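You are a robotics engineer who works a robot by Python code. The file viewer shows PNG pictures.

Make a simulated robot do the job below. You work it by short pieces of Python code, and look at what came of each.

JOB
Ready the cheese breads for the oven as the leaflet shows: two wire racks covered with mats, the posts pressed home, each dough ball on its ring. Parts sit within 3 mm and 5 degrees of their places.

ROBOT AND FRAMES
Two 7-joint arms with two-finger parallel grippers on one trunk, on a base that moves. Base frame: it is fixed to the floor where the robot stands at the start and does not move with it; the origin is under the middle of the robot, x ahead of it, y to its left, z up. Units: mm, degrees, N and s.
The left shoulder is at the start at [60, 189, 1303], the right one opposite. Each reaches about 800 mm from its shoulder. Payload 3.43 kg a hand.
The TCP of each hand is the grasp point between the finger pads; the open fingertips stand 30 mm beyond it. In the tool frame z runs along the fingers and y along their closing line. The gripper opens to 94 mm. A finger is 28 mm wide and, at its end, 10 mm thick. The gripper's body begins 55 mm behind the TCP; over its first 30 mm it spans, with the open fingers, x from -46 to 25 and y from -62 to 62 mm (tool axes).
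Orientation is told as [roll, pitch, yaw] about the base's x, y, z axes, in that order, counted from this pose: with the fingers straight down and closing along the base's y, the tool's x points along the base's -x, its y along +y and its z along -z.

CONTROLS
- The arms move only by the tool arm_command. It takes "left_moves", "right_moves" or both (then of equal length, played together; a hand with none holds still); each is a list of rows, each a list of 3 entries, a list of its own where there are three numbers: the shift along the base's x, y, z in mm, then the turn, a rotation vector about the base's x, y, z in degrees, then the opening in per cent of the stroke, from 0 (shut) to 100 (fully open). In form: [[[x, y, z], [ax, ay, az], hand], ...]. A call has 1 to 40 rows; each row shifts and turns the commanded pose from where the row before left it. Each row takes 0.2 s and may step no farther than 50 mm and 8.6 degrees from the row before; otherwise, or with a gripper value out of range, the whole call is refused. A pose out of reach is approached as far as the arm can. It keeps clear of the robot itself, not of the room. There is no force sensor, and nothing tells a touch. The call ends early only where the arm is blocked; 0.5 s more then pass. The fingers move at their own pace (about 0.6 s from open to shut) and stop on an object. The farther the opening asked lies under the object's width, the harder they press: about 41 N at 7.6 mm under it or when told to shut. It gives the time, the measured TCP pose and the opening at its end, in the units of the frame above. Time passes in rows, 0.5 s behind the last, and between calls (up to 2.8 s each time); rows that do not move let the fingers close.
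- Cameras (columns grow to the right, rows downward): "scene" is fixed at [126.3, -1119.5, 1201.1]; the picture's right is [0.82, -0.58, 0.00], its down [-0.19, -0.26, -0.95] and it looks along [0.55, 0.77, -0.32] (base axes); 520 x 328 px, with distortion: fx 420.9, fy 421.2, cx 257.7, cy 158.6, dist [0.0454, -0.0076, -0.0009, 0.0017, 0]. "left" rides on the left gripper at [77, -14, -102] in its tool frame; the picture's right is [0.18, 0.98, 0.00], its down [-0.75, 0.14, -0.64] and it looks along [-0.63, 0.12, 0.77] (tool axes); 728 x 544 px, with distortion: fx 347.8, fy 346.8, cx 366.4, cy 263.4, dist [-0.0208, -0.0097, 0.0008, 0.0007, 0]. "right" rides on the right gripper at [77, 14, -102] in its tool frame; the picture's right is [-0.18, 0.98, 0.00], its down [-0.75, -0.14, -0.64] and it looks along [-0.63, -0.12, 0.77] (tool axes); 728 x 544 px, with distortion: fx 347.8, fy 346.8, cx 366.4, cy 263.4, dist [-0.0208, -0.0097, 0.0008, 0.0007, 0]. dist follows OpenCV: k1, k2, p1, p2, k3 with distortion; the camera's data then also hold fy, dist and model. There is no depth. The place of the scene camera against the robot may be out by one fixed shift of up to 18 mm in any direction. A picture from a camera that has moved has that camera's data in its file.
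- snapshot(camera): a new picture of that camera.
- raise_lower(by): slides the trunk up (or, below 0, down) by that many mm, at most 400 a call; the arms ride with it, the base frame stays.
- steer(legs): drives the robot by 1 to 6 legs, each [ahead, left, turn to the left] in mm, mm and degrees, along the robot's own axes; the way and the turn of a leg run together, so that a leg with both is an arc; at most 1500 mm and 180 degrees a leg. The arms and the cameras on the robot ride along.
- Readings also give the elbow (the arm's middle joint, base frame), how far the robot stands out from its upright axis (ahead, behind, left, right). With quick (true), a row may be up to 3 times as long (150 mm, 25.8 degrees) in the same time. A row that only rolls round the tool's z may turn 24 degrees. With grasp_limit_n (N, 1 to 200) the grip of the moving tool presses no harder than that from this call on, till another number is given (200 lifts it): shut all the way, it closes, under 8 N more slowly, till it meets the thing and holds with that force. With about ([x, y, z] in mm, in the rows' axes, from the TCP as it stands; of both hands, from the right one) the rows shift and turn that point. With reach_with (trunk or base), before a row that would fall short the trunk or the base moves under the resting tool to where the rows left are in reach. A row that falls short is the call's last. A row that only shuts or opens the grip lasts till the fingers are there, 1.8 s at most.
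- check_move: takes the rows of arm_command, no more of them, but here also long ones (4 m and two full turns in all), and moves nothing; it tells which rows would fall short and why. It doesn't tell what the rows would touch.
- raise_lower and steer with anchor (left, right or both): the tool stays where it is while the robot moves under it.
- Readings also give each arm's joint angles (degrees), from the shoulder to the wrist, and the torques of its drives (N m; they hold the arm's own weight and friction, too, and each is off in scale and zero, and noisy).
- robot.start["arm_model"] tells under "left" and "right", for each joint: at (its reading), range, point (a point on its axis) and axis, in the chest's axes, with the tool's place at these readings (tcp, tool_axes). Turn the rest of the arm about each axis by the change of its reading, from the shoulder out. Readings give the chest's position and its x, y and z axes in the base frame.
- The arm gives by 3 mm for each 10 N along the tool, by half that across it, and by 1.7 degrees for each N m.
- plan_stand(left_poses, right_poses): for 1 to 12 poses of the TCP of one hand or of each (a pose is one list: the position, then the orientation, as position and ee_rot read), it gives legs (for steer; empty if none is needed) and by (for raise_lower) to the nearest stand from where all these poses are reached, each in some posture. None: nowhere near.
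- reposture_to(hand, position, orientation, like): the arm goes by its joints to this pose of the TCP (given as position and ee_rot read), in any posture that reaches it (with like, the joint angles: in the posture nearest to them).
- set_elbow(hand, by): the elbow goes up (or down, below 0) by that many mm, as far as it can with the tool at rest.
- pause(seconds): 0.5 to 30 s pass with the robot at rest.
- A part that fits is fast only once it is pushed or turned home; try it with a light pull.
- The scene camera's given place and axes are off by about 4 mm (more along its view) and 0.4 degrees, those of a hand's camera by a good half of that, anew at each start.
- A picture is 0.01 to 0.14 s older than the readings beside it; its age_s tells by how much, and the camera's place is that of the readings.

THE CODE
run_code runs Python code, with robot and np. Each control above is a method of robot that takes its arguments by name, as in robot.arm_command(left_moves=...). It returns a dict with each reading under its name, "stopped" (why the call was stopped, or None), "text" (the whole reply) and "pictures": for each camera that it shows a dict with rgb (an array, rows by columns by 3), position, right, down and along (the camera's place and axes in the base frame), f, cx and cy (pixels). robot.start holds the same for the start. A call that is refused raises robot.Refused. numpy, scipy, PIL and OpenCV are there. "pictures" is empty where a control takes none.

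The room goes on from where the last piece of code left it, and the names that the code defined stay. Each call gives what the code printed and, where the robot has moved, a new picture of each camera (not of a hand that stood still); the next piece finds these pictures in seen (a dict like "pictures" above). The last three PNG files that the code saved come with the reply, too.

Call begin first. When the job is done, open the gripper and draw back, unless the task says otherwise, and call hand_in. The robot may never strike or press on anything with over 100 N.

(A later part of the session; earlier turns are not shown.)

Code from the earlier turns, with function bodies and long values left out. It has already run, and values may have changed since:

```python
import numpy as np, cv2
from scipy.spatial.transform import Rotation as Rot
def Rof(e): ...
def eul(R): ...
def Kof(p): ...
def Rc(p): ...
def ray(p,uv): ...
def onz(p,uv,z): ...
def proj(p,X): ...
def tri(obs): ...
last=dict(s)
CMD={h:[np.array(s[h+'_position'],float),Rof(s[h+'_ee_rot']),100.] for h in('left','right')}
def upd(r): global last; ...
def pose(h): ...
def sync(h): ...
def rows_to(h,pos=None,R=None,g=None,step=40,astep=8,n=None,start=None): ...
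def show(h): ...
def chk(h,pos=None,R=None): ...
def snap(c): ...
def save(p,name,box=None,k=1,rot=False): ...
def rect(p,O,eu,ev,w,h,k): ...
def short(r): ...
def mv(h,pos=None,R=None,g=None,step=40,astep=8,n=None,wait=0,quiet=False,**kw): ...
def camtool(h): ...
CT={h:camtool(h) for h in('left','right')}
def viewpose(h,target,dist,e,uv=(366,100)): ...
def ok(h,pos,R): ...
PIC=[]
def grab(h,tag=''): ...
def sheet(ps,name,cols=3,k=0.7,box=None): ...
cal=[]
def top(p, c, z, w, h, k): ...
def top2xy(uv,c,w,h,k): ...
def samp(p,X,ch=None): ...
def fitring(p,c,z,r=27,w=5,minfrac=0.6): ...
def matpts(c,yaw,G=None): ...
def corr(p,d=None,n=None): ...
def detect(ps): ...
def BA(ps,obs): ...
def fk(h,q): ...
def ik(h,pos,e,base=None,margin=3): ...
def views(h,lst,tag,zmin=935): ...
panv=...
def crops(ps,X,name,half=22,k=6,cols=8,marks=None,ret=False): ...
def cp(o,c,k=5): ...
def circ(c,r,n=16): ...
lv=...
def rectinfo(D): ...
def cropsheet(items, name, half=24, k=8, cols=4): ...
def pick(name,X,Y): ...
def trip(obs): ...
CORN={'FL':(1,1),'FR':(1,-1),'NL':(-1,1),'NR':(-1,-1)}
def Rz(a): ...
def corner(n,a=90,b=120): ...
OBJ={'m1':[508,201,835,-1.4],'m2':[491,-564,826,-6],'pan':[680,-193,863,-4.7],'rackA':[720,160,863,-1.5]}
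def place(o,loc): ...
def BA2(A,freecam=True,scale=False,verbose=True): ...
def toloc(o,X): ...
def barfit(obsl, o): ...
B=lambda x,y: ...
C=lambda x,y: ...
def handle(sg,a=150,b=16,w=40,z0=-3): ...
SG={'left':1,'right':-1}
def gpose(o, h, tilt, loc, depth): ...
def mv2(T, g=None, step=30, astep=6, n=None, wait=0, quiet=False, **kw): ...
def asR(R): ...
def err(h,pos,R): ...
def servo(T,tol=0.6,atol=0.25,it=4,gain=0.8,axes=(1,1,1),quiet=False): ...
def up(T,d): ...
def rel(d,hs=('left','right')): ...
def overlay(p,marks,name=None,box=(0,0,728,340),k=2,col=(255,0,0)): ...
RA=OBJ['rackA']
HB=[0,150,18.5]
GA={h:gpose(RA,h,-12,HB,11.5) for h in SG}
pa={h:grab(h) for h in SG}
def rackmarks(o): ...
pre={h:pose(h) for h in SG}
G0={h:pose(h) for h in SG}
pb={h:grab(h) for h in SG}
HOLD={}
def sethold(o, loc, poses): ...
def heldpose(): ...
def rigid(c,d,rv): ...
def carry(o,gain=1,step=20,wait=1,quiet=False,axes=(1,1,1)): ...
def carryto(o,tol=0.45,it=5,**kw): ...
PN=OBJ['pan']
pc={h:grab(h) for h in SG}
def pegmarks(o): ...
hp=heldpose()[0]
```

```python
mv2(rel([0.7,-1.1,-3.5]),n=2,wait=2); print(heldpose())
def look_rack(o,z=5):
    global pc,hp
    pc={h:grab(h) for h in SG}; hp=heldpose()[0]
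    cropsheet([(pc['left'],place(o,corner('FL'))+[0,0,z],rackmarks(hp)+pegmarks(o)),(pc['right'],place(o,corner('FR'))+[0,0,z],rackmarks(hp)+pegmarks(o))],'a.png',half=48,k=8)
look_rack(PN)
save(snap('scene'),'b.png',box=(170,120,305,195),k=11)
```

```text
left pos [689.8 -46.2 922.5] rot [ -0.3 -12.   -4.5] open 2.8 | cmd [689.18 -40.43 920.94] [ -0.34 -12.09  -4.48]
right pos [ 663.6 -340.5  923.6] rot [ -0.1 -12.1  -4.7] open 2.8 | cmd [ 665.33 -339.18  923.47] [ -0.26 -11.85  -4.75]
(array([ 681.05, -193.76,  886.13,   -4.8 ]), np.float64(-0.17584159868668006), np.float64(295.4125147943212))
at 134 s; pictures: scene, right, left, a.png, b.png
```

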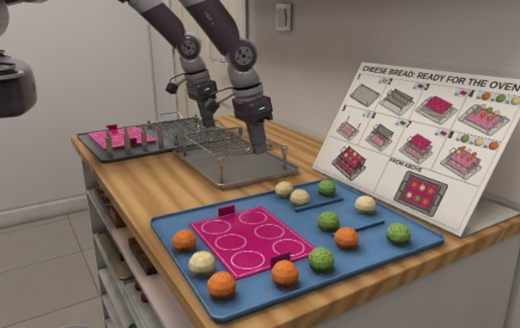

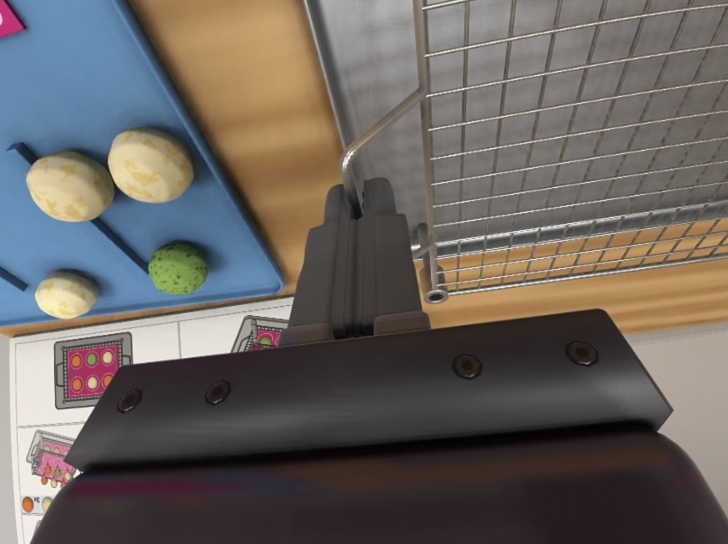

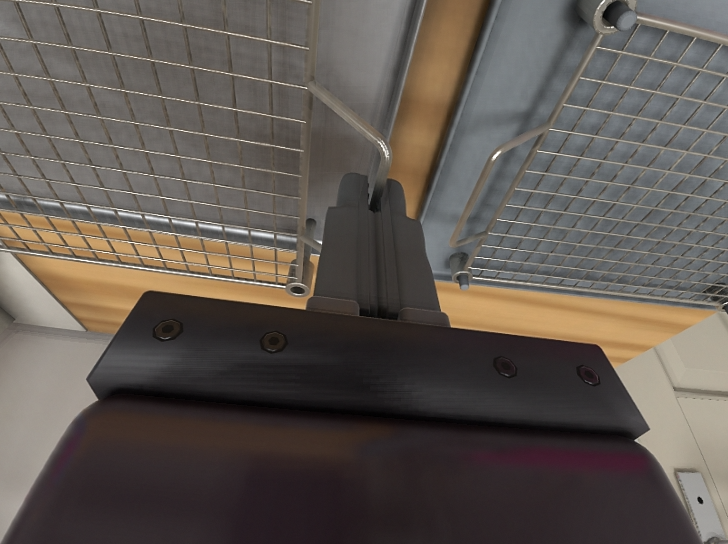

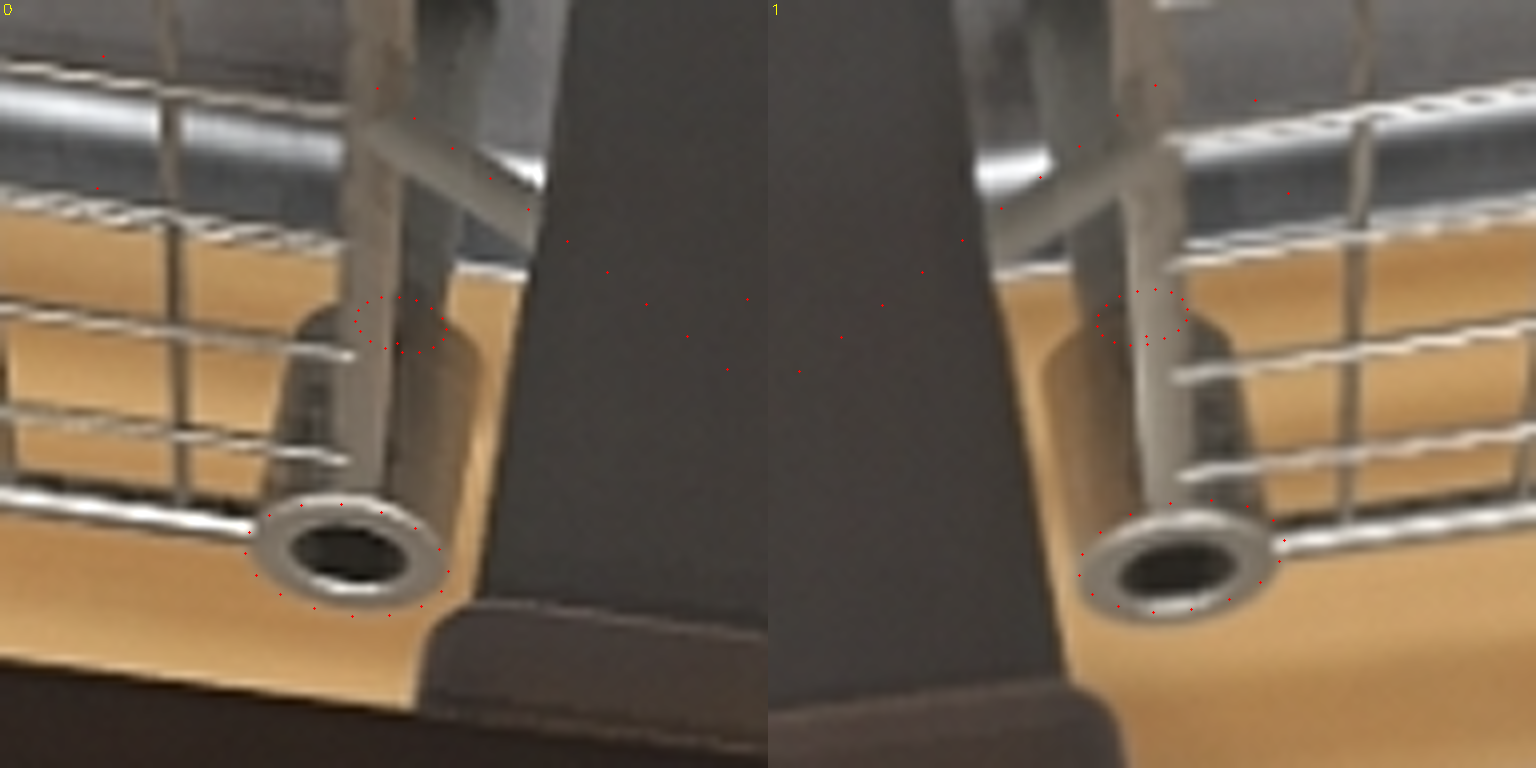

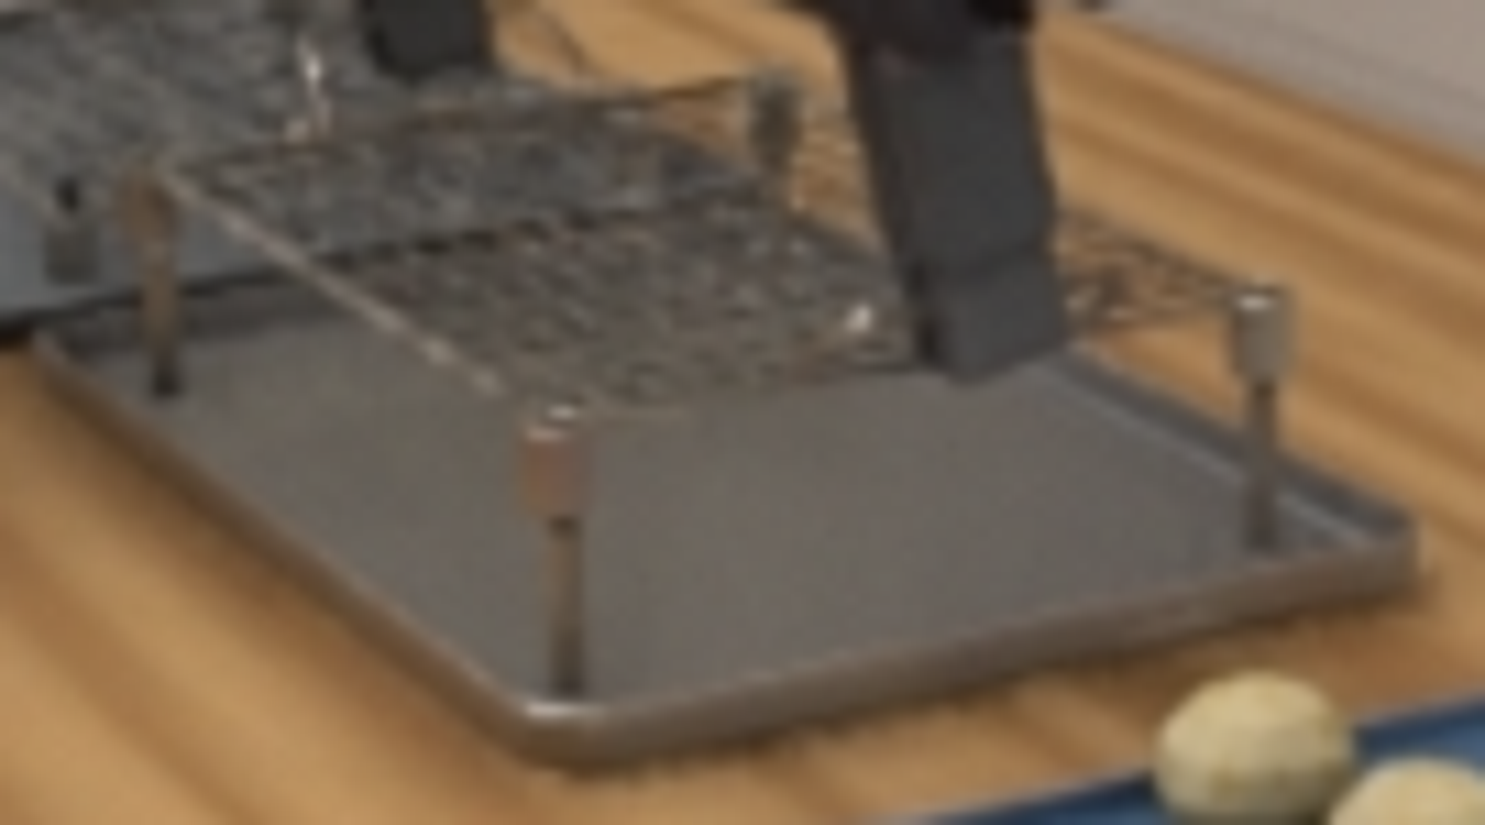

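```python
def tcp_from_pic(p):
    c,A=CT[p['h']]; R=Rc(p).T@A; return np.array(p['position'])-R@c,R
for h in SG:
    t,R=tcp_from_pic(pc[h]); print(h,t,eul(R),pose(h)[0],eul(pose(h)[1]))
r=robot.snapshot(camera='left'); print(r['text'])
r=upd(robot.pause(seconds=1)); print(r['text']); print(heldpose())
d=[(tcp_from_pic(p)[0]-p['tcp'][0]) for p in PIC]; print(np.array(d))
```

```text
left [689.62 -45.06 922.65] [ -0.25 -12.12  -4.47] [689.8 -46.2 922.5] [ -0.3 -12.   -4.5]
right [ 664.79 -343.14  924.02] [ -0.06 -12.23  -4.65] [ 663.6 -340.5  923.6] [ -0.1 -12.1  -4.7]
taken
t: 134.8
left_position: [689.8, -46.2, 922.5]
left_ee_rot: [-0.3, -12.0, -4.5]
left_opening: 2.8
left_joint angles: [-21.9, 63.5, 7.5, 64.9, -7.2, 32.8, 26.0]
left_joint torques: [3.34, -19.97, -13.61, -5.23, -0.55, 0.31, -0.05]
left_elbow: [449.1, 50.1, 1295.8]
right_position: [663.7, -340.5, 923.5]
right_ee_rot: [-0.1, -12.1, -4.7]
right_opening: 2.8
right_joint angles: [13.5, 52.5, 20.1, 69.1, 5.2, 26.4, -16.2]
right_joint torques: [2.85, -16.78, -10.38, -4.64, -0.37, -0.72, 0.11]
right_elbow: [432.8, -278.7, 1316.6]
trunk travel left (down, up): [-775.0, 215.0]
robot x, y, heading: [104.9, -10.2, -3.0]
stands out: [618.0, 237.0, 273.0, 353.0]
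chest position: [108.7, -9.1, 1205.5]
chest axes: [[0.9986, -0.0528, -0.0028], [0.0528, 0.9986, 0.001], [0.0027, -0.0012, 1.0]]
(array([ 681.1 , -193.76,  886.08,   -4.78]), np.float64(-0.1564509201174899), np.float64(295.4038670690785))
[[ 1.03 -1.1   0.55]
 [ 1.32 -0.5  -1.17]
 [ 0.45 -1.2   0.54]
 [ 0.79 -0.58  0.23]
 [ 2.3   0.17  0.2 ]
 [ 0.38  0.32 -0.27]
 [ 0.53 -2.52 -0.2 ]
 [ 1.74  0.83 -0.12]
 [-0.45  0.62 -0.26]
 [ 0.52  0.87 -0.59]
 [ 1.92 -1.16 -0.22]
 [ 0.86 -0.18 -0.88]
 [ 0.51 -0.67  0.39]
 [ 0.78 -0.66  1.36]
 [-1.05  0.36  0.86]
 [ 0.87  2.98  0.12]
 [ 2.45  0.99 -0.1 ]
 [ 1.1  -1.88  0.13]
 [-1.62 -0.74  0.45]
 [ 0.25  1.48  1.44]
 [ 1.17  1.42  0.85]
 [ 1.17  0.46  1.07]
 [-0.   -0.01 -0.47]
 [-0.08  0.35 -0.5 ]
 [ 0.56  1.27 -0.41]
 [ 0.98  0.04  0.79]
 [ 0.6   1.55 -0.86]
 [ 1.52  1.53 -0.96]
 [-0.76 -1.2  -0.69]
 [-2.1   0.04  1.18]
 [ 0.99  0.47  0.52]
 [ 0.07  0.33  1.57]
 [-0.62 -0.66  0.76]
 [ 2.17 -1.29  0.99]
 [ 0.48 -1.31  1.86]
 [ 1.27 -1.56 -0.28]
 [ 0.99  0.31  1.4 ]
 [-0.25 -0.14 -0.22]
 [-0.21  1.03  0.11]
 [ 1.32 -0.98 -0.09]
 [ 0.61  0.48 -0.78]
 [ 0.19  0.24 -0.55]
 [ 2.08 -0.14 -0.66]
 [ 1.   -0.43  0.08]
 [ 0.26  0.44  0.71]
 [-0.39 -2.22  0.87]
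 [ 0.03  0.72  1.23]
 [ 1.01 -0.3   0.23]
 [ 0.06 -0.23 -1.16]
 [-0.18  1.14  0.15]
 [ 1.19 -2.64  0.42]]
at 135 s; pictures: scene
```

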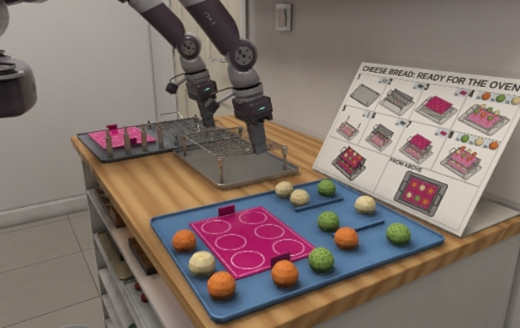

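```python
for h in SG:
    L=[p for p in PIC if p['h']==h]
    cs=np.array([p['tcp'][1].T@(p['position']-p['tcp'][0]) for p in L])
    Am=Rot.from_matrix([Rc(p)@p['tcp'][1] for p in L]); A=Am.mean()
    CT[h]=(cs.mean(0),A.as_matrix()); print(h,len(L),cs.mean(0),cs.std(0),(Am*A.inv()).as_rotvec(degrees=True).std(0))
# nominal mount is mirror-symmetric: average the two
c=(CT['left'][0]*[1,-1,1]+CT['right'][0])/2; print(c)
CT['right']=(c,CT['right'][1]); CT['left']=(c*[1,-1,1],CT['left'][1])
def rawpose(h): return np.array(last[h+'_position'],float),Rof(last[h+'_ee_rot'])
def fuse(p):
    t,R=tcp_from_pic(p); t2,R2=p['tcp']
    return .83*t+.17*t2, Rot.from_matrix([R,R2]).mean([.8,.2]).as_matrix()
_cache={}
def grab(h,tag='',keep=True):
    p=dict(snap(h)); p['h']=h; p['tag']=tag; p['tcp']=rawpose(h); p['open']=last[h+'_opening']
    if keep: PIC.append(p)
    _cache[h]=(last,p); return p
def pose(h):
    if h not in _cache or _cache[h][0] is not last: grab(h,keep=False)
    return fuse(_cache[h][1])
def show(h):
    p_,R_=pose(h); print(h,'pos',p_,'rot',eul(R_),'open',last[h+'_opening'],'| cmd',CMD[h][0])
sethold(RA,[0,150,20],[{h:fuse(pa[h]) for h in SG},{h:fuse(pb[h]) for h in SG}])
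print(heldpose(),PN)
```

```text
left 25 [  75.92  -14.49 -102.21] [0.88 0.98 0.71] [0.07 0.08 0.06]
right 26 [  77.23   14.9  -101.39] [0.97 1.02 0.8 ] [0.06 0.07 0.07]
[  76.57   14.7  -101.8 ]
{'left': array([ 0.39,  0.  , 17.14]), 'right': array([-1.71,  0.  , 17.17]), 'loc': array([  0., 150.,  20.])}
(array([ 680.84, -194.06,  886.35,   -4.64]), np.float64(-0.16610774680797996), np.float64(298.5862486715414)) [ 681.22 -193.32  864.04   -4.68]
at 135 s; pictures: none, as the robot has not moved
```

```python
mv2(rel([0.8,0.3,0]),n=1,wait=1,quiet=True); print(heldpose())
for i in range(3):
    mv2(rel(-3),n=2,wait=1,quiet=True); print(heldpose(),[last[h+'_joint torques'][:4] for h in SG])
look_rack(PN,z=0)
save(snap('scene'),'b.png',box=(170,120,305,195),k=11)
```

```text
(array([ 681.23, -194.26,  886.9 ,   -4.78]), np.float64(0.020796052164617787), np.float64(297.81594166168907))
(array([ 681.87, -193.35,  883.75,   -4.64]), np.float64(-0.18278926119097422), np.float64(297.448917127216)) [[3.08, -20.02, -13.67, -5.61], [2.29, -17.07, -10.49, -4.28]]
(array([ 681.76, -194.13,  880.6 ,   -4.94]), np.float64(0.012887407521355528), np.float64(296.55063068944855)) [[3.04, -20.65, -13.85, -5.29], [2.33, -17.16, -9.9, -4.63]]
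(array([ 681.62, -194.03,  877.41,   -4.99]), np.float64(-0.12654692187600936), np.float64(296.55276732517837)) [[3.64, -19.48, -14.0, -5.7], [2.79, -16.82, -9.94, -4.21]]
at 137 s; pictures: scene, right, left, a.png, b.png
```

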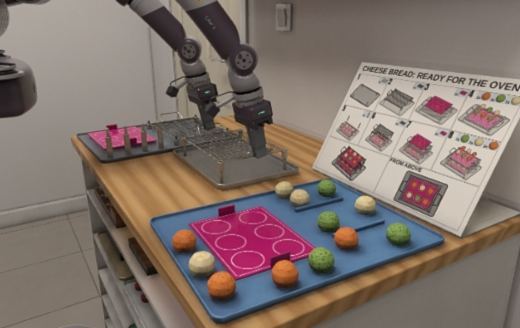

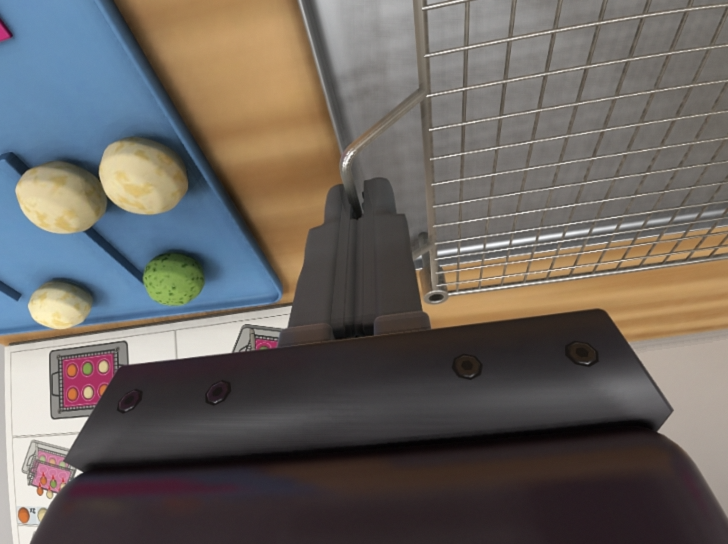

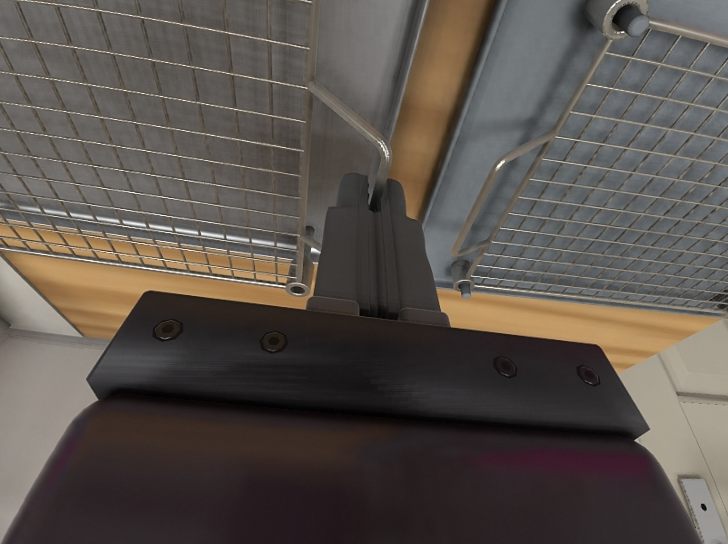

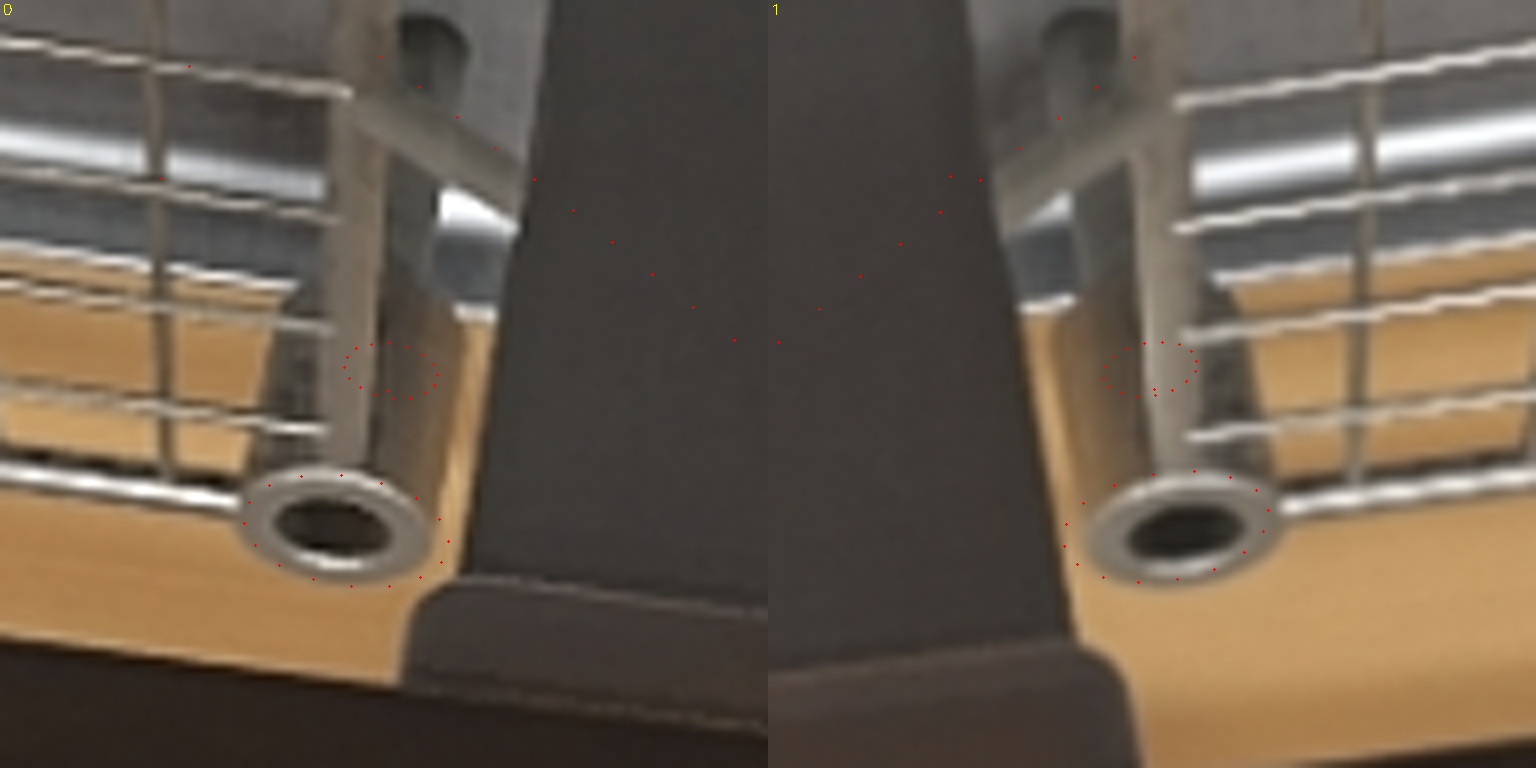

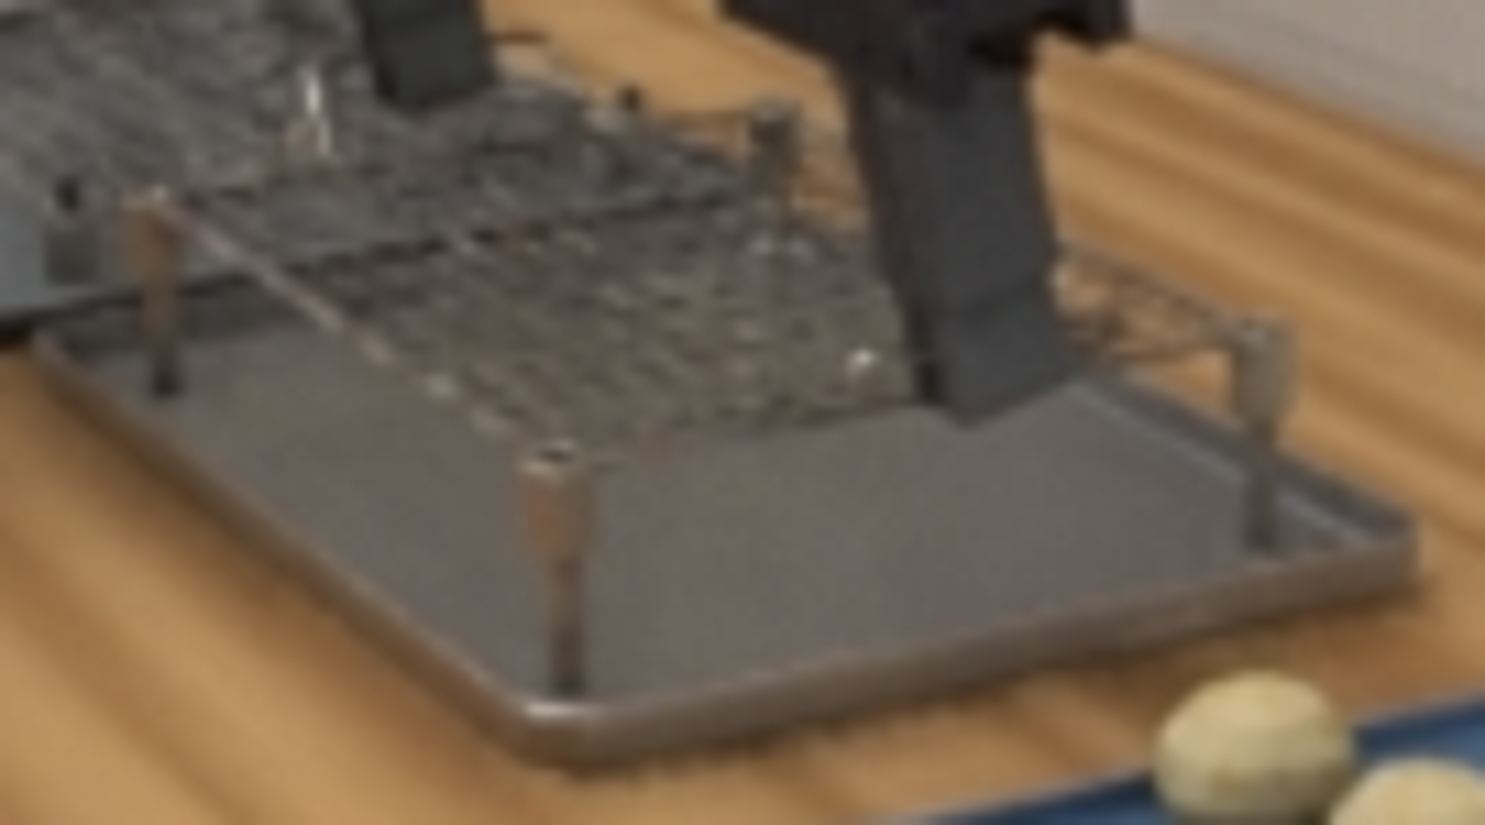

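```python
for d in (8,8,8,5,3,2):
    z0=heldpose()[0][2]
    mv2(rel(-d),step=3,wait=1,quiet=True); hp=heldpose(); print(hp,[last[h+'_joint torques'][:4] for h in SG])
    if z0-hp[0][2]<d-2: print('resist'); break
look_rack(PN,z=-20)
save(snap('scene'),'b.png',box=(170,120,305,195),k=11)
```

```text
(array([ 682.69, -193.56,  869.42,   -5.12]), np.float64(0.14357379841580134), np.float64(296.46095045602095)) [[4.25, -20.32, -14.29, -6.04], [3.12, -17.24, -9.96, -3.96]]
(array([ 682.28, -193.65,  861.66,   -4.97]), np.float64(0.19876768466071124), np.float64(297.8271307506428)) [[4.35, -20.68, -13.8, -5.3], [2.55, -16.43, -10.09, -4.21]]
(array([ 681.82, -194.12,  853.38,   -5.14]), np.float64(0.06831047763237574), np.float64(297.59232317528546)) [[3.6, -20.59, -13.52, -4.93], [2.91, -17.71, -10.17, -4.26]]
(array([ 682.13, -193.66,  848.  ,   -5.07]), np.float64(-0.03399420958721235), np.float64(297.22552538603406)) [[3.02, -20.39, -13.54, -5.35], [2.8, -17.9, -10.44, -4.09]]
(array([ 682.42, -193.73,  845.1 ,   -5.01]), np.float64(0.01712929225769891), np.float64(298.34019741682636)) [[4.37, -20.24, -13.61, -5.42], [3.78, -17.45, -9.89, -4.19]]
(array([ 682.25, -193.86,  843.84,   -4.91]), np.float64(0.28878694810854727), np.float64(298.00493872228594)) [[3.56, -19.82, -12.71, -4.64], [3.37, -16.8, -9.46, -4.19]]
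at 142 s; pictures: scene, right, left, a.png, b.png
```

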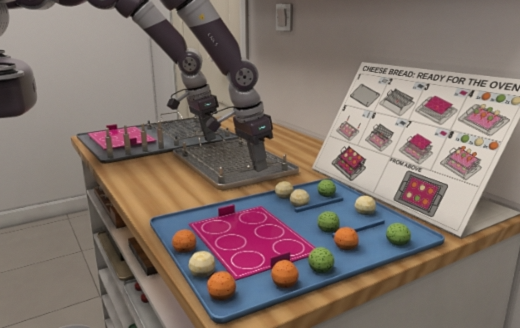

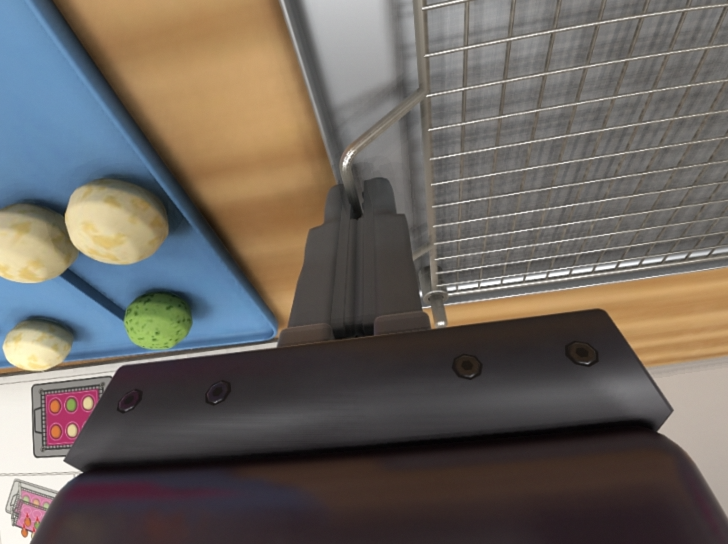

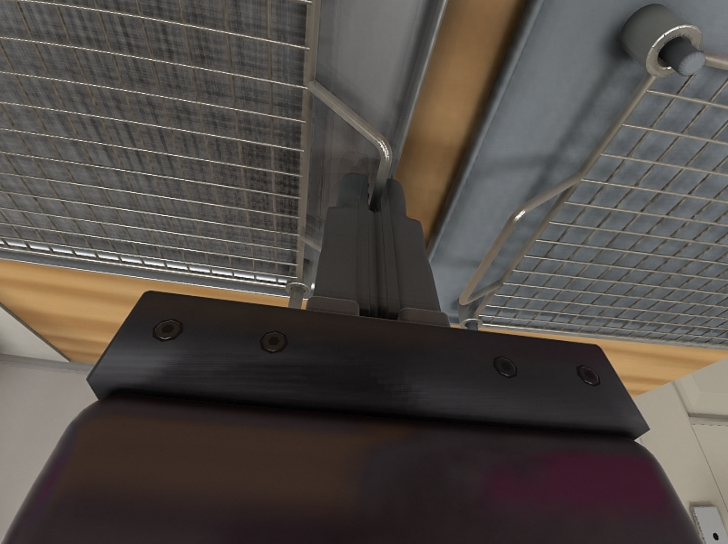

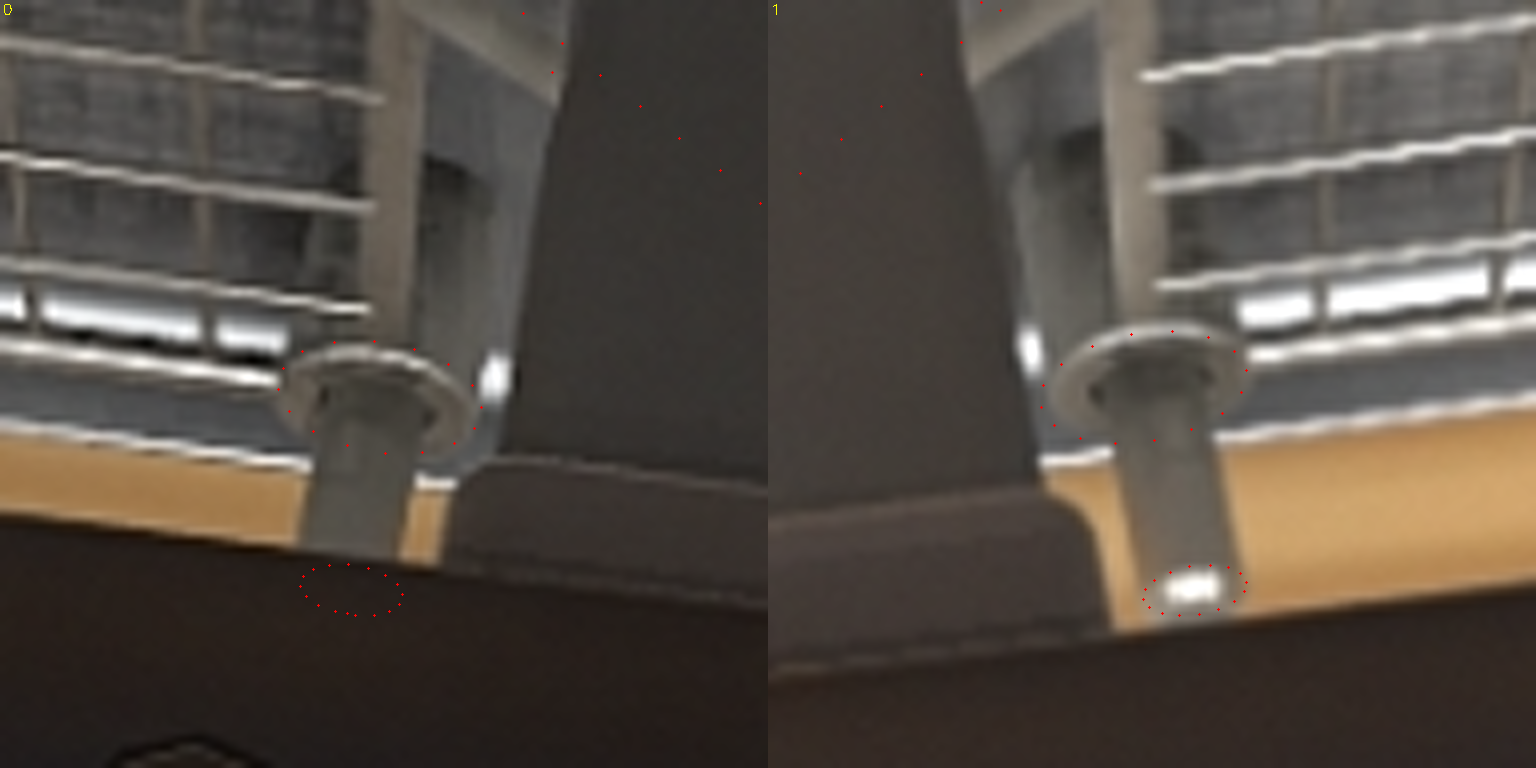

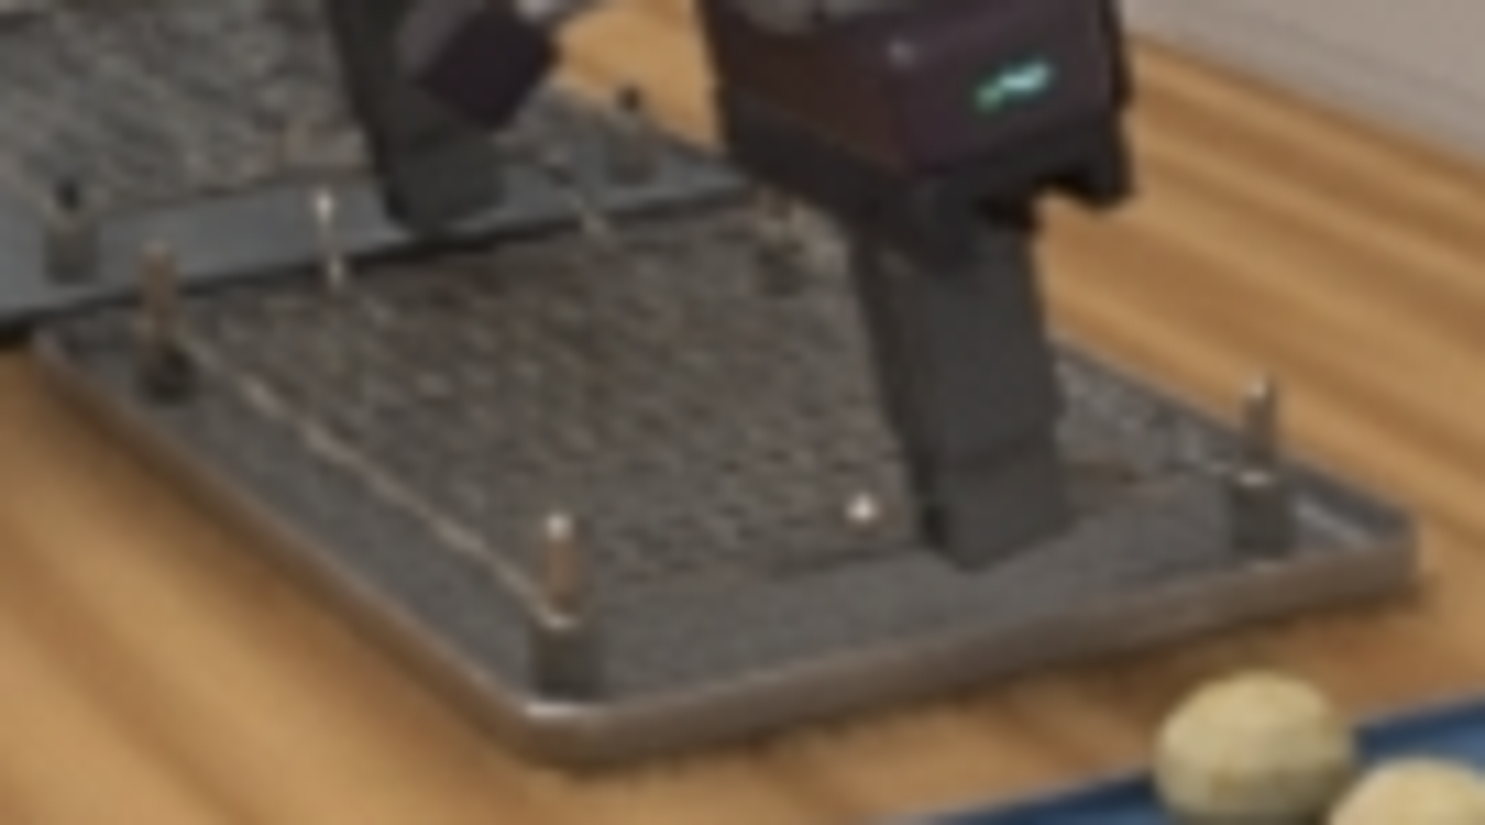

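```python
mv2(rel(0),g=20,n=1,wait=2); print(heldpose(),[last[h+'_joint torques'][:4] for h in SG])
mv2(rel(40),step=10,quiet=True)
mv2(rel(80),g=100,quiet=True)
mv('left',[560,170,1030],[0,-5,-3])
rv=views('right',[([0,-5,-4],330,(400,120),[681,-193,845]),([0,-5,-4],230,(366,90),place(PN,corner('NR'))),([0,-5,-4],230,(366,90),place(PN,corner('NL')))],'rk')
save(rv[0],'a.png',box=(100,0,728,300),k=2.4,rot=True)
save(top(corr(rv[0]),[681,-193],842,320,230,4.5),'b.png')
```

```text
left pos [692.21 -41.22 879.38] rot [ -0.3  -12.1   -4.65] open 19.2 | cmd [689.98 -40.13 877.94]
right pos [ 663.62 -340.28  880.88] rot [ -0.28 -11.6   -4.69] open 18.6 | cmd [ 666.13 -338.88  880.47]
(array([ 682.06, -191.18,  843.47,   -5.1 ]), np.float64(-0.35657803216590284), np.float64(300.40915087951566)) [[0.24, -20.9, -13.84, -5.65], [0.07, -16.31, -9.71, -3.95]]
left pos [ 561.14  166.56 1031.69] rot [ 0.13 -5.14 -3.01] open 94.0 | cmd [ 560.  170. 1030.]
at 153 s; pictures: scene, right, left, a.png, b.png
```

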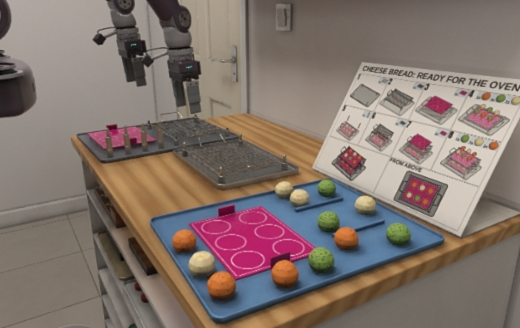

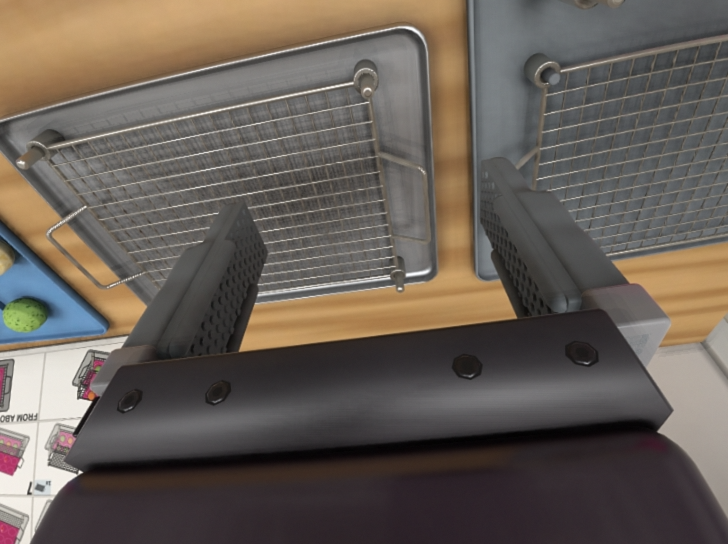

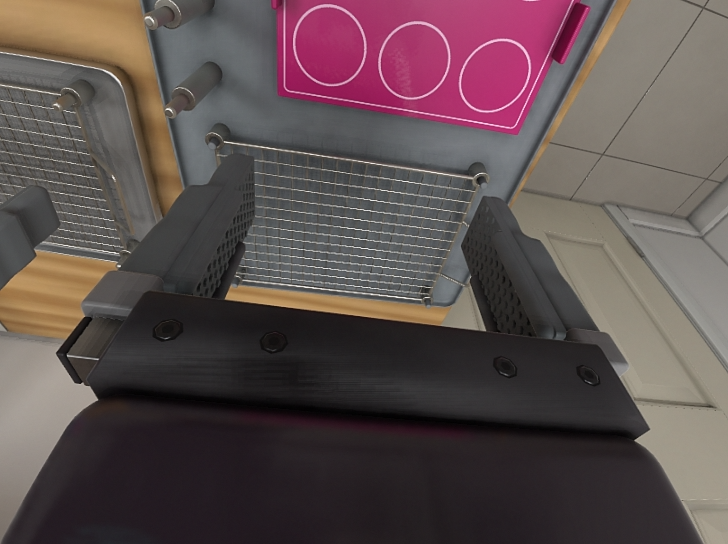

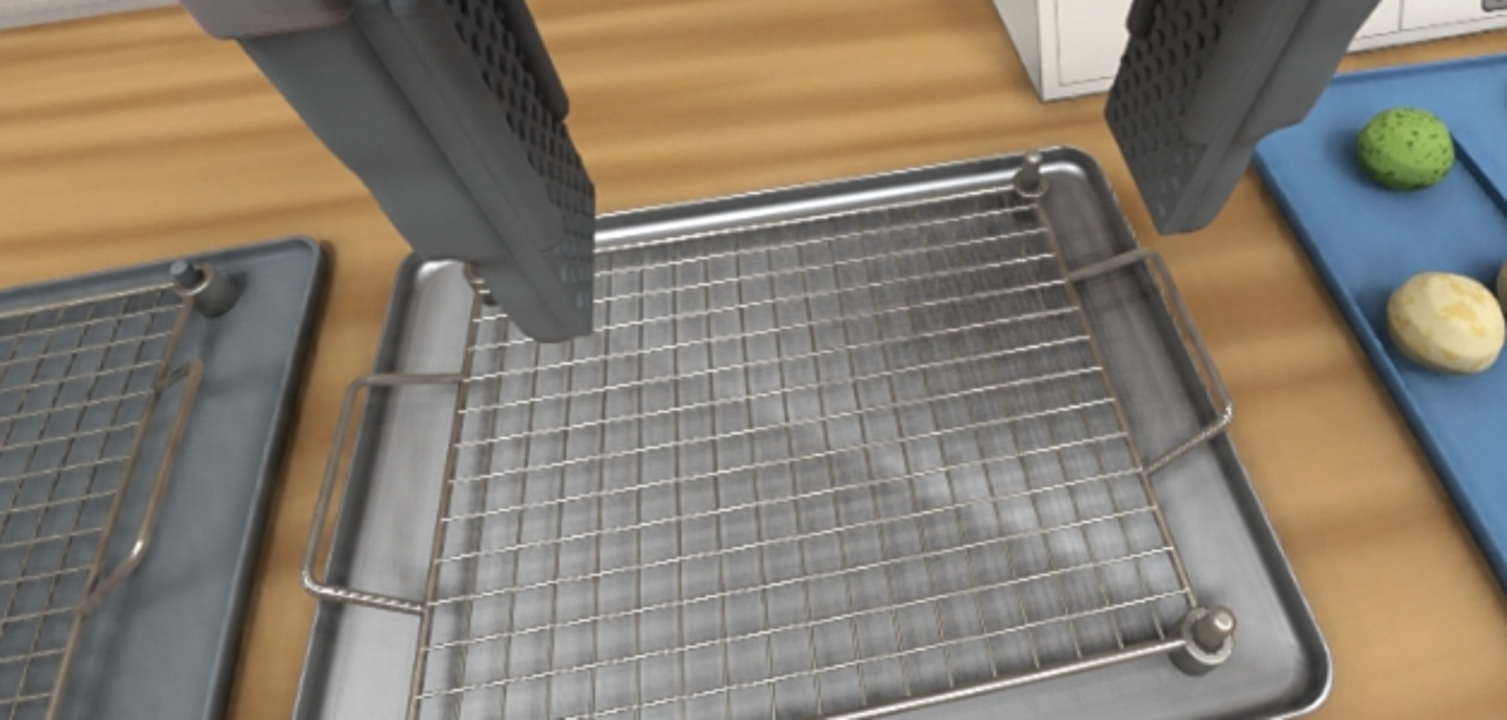

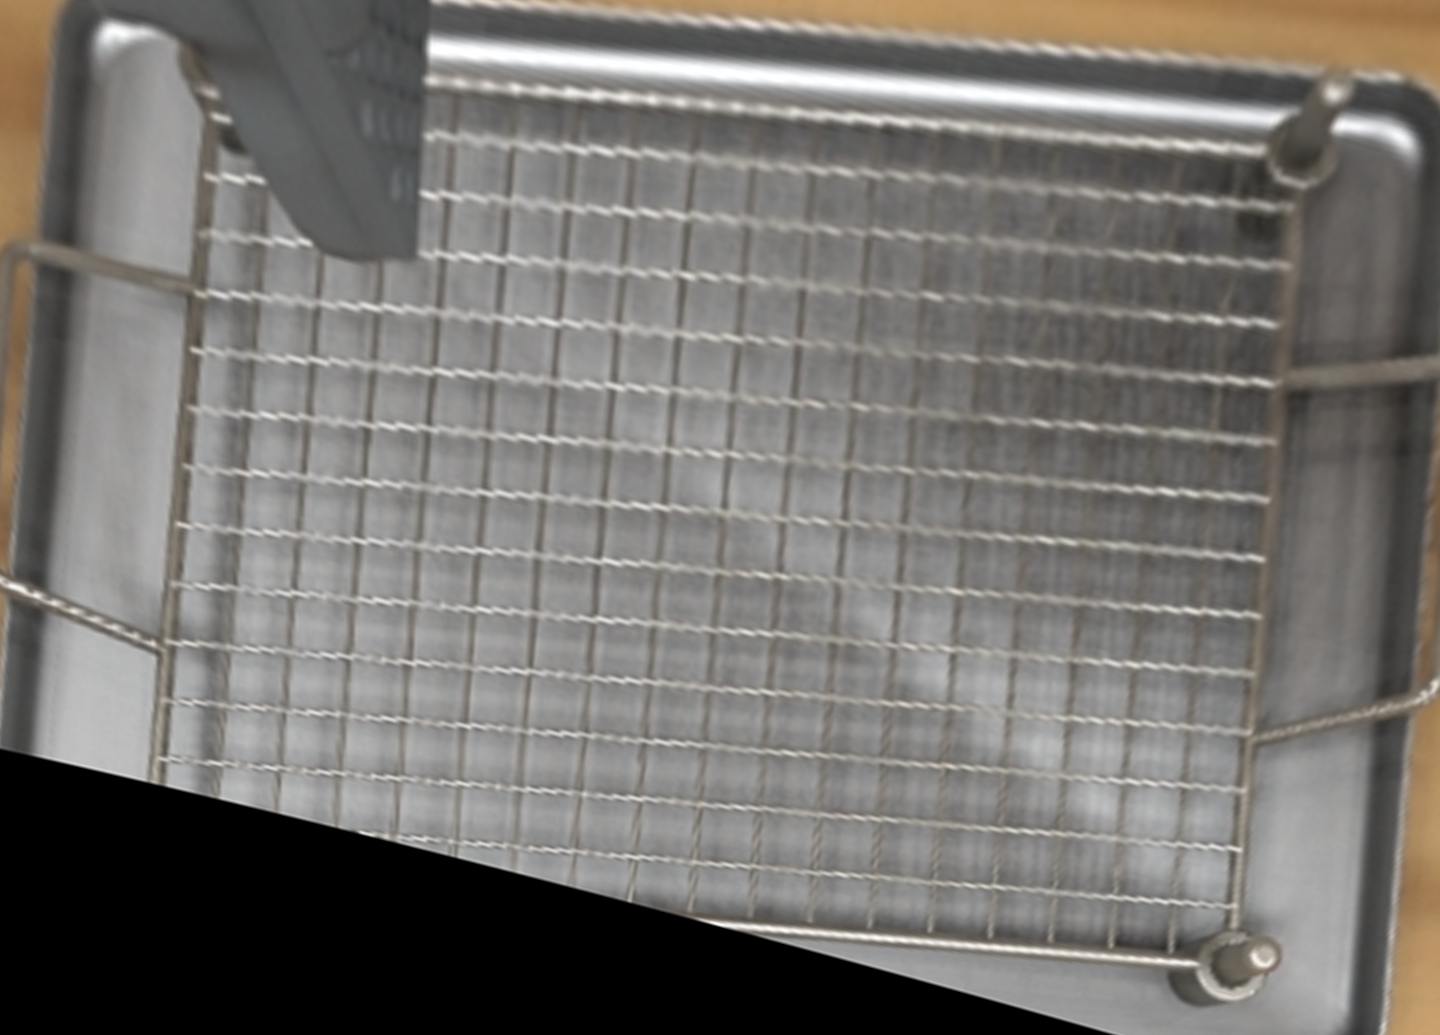

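```python
m1=OBJ['m1']
def box_edges(x0,x1,y0,y1,z0,z1,n=8):
    t=np.linspace(0,1,n)[:,None]; V=[np.array([x,y,z]) for x in(x0,x1) for y in(y0,y1) for z in(z0,z1)]
    return np.vstack([V[i]+(V[j]-V[i])*t for i in range(8) for j in range(i+1,8) if (V[i]!=V[j]).sum()==1])
it=[]
for i,sg in((1,1),(1,-1),(6,-1),(10,1),(0,-1),(3,1),(4,-1),(9,1)):
    it.append((cal[i],place(m1,[0,sg*101,8]),[place(m1,box_edges(-18,18,sg*99,sg*102,0,18))]))
cropsheet(it,'a.png',half=32,k=6)
save(top(corr(cal[2]),m1[:2],m1[2],230,180,6),'b.png')
```

```text
at 153 s; pictures: a.png, b.png
```

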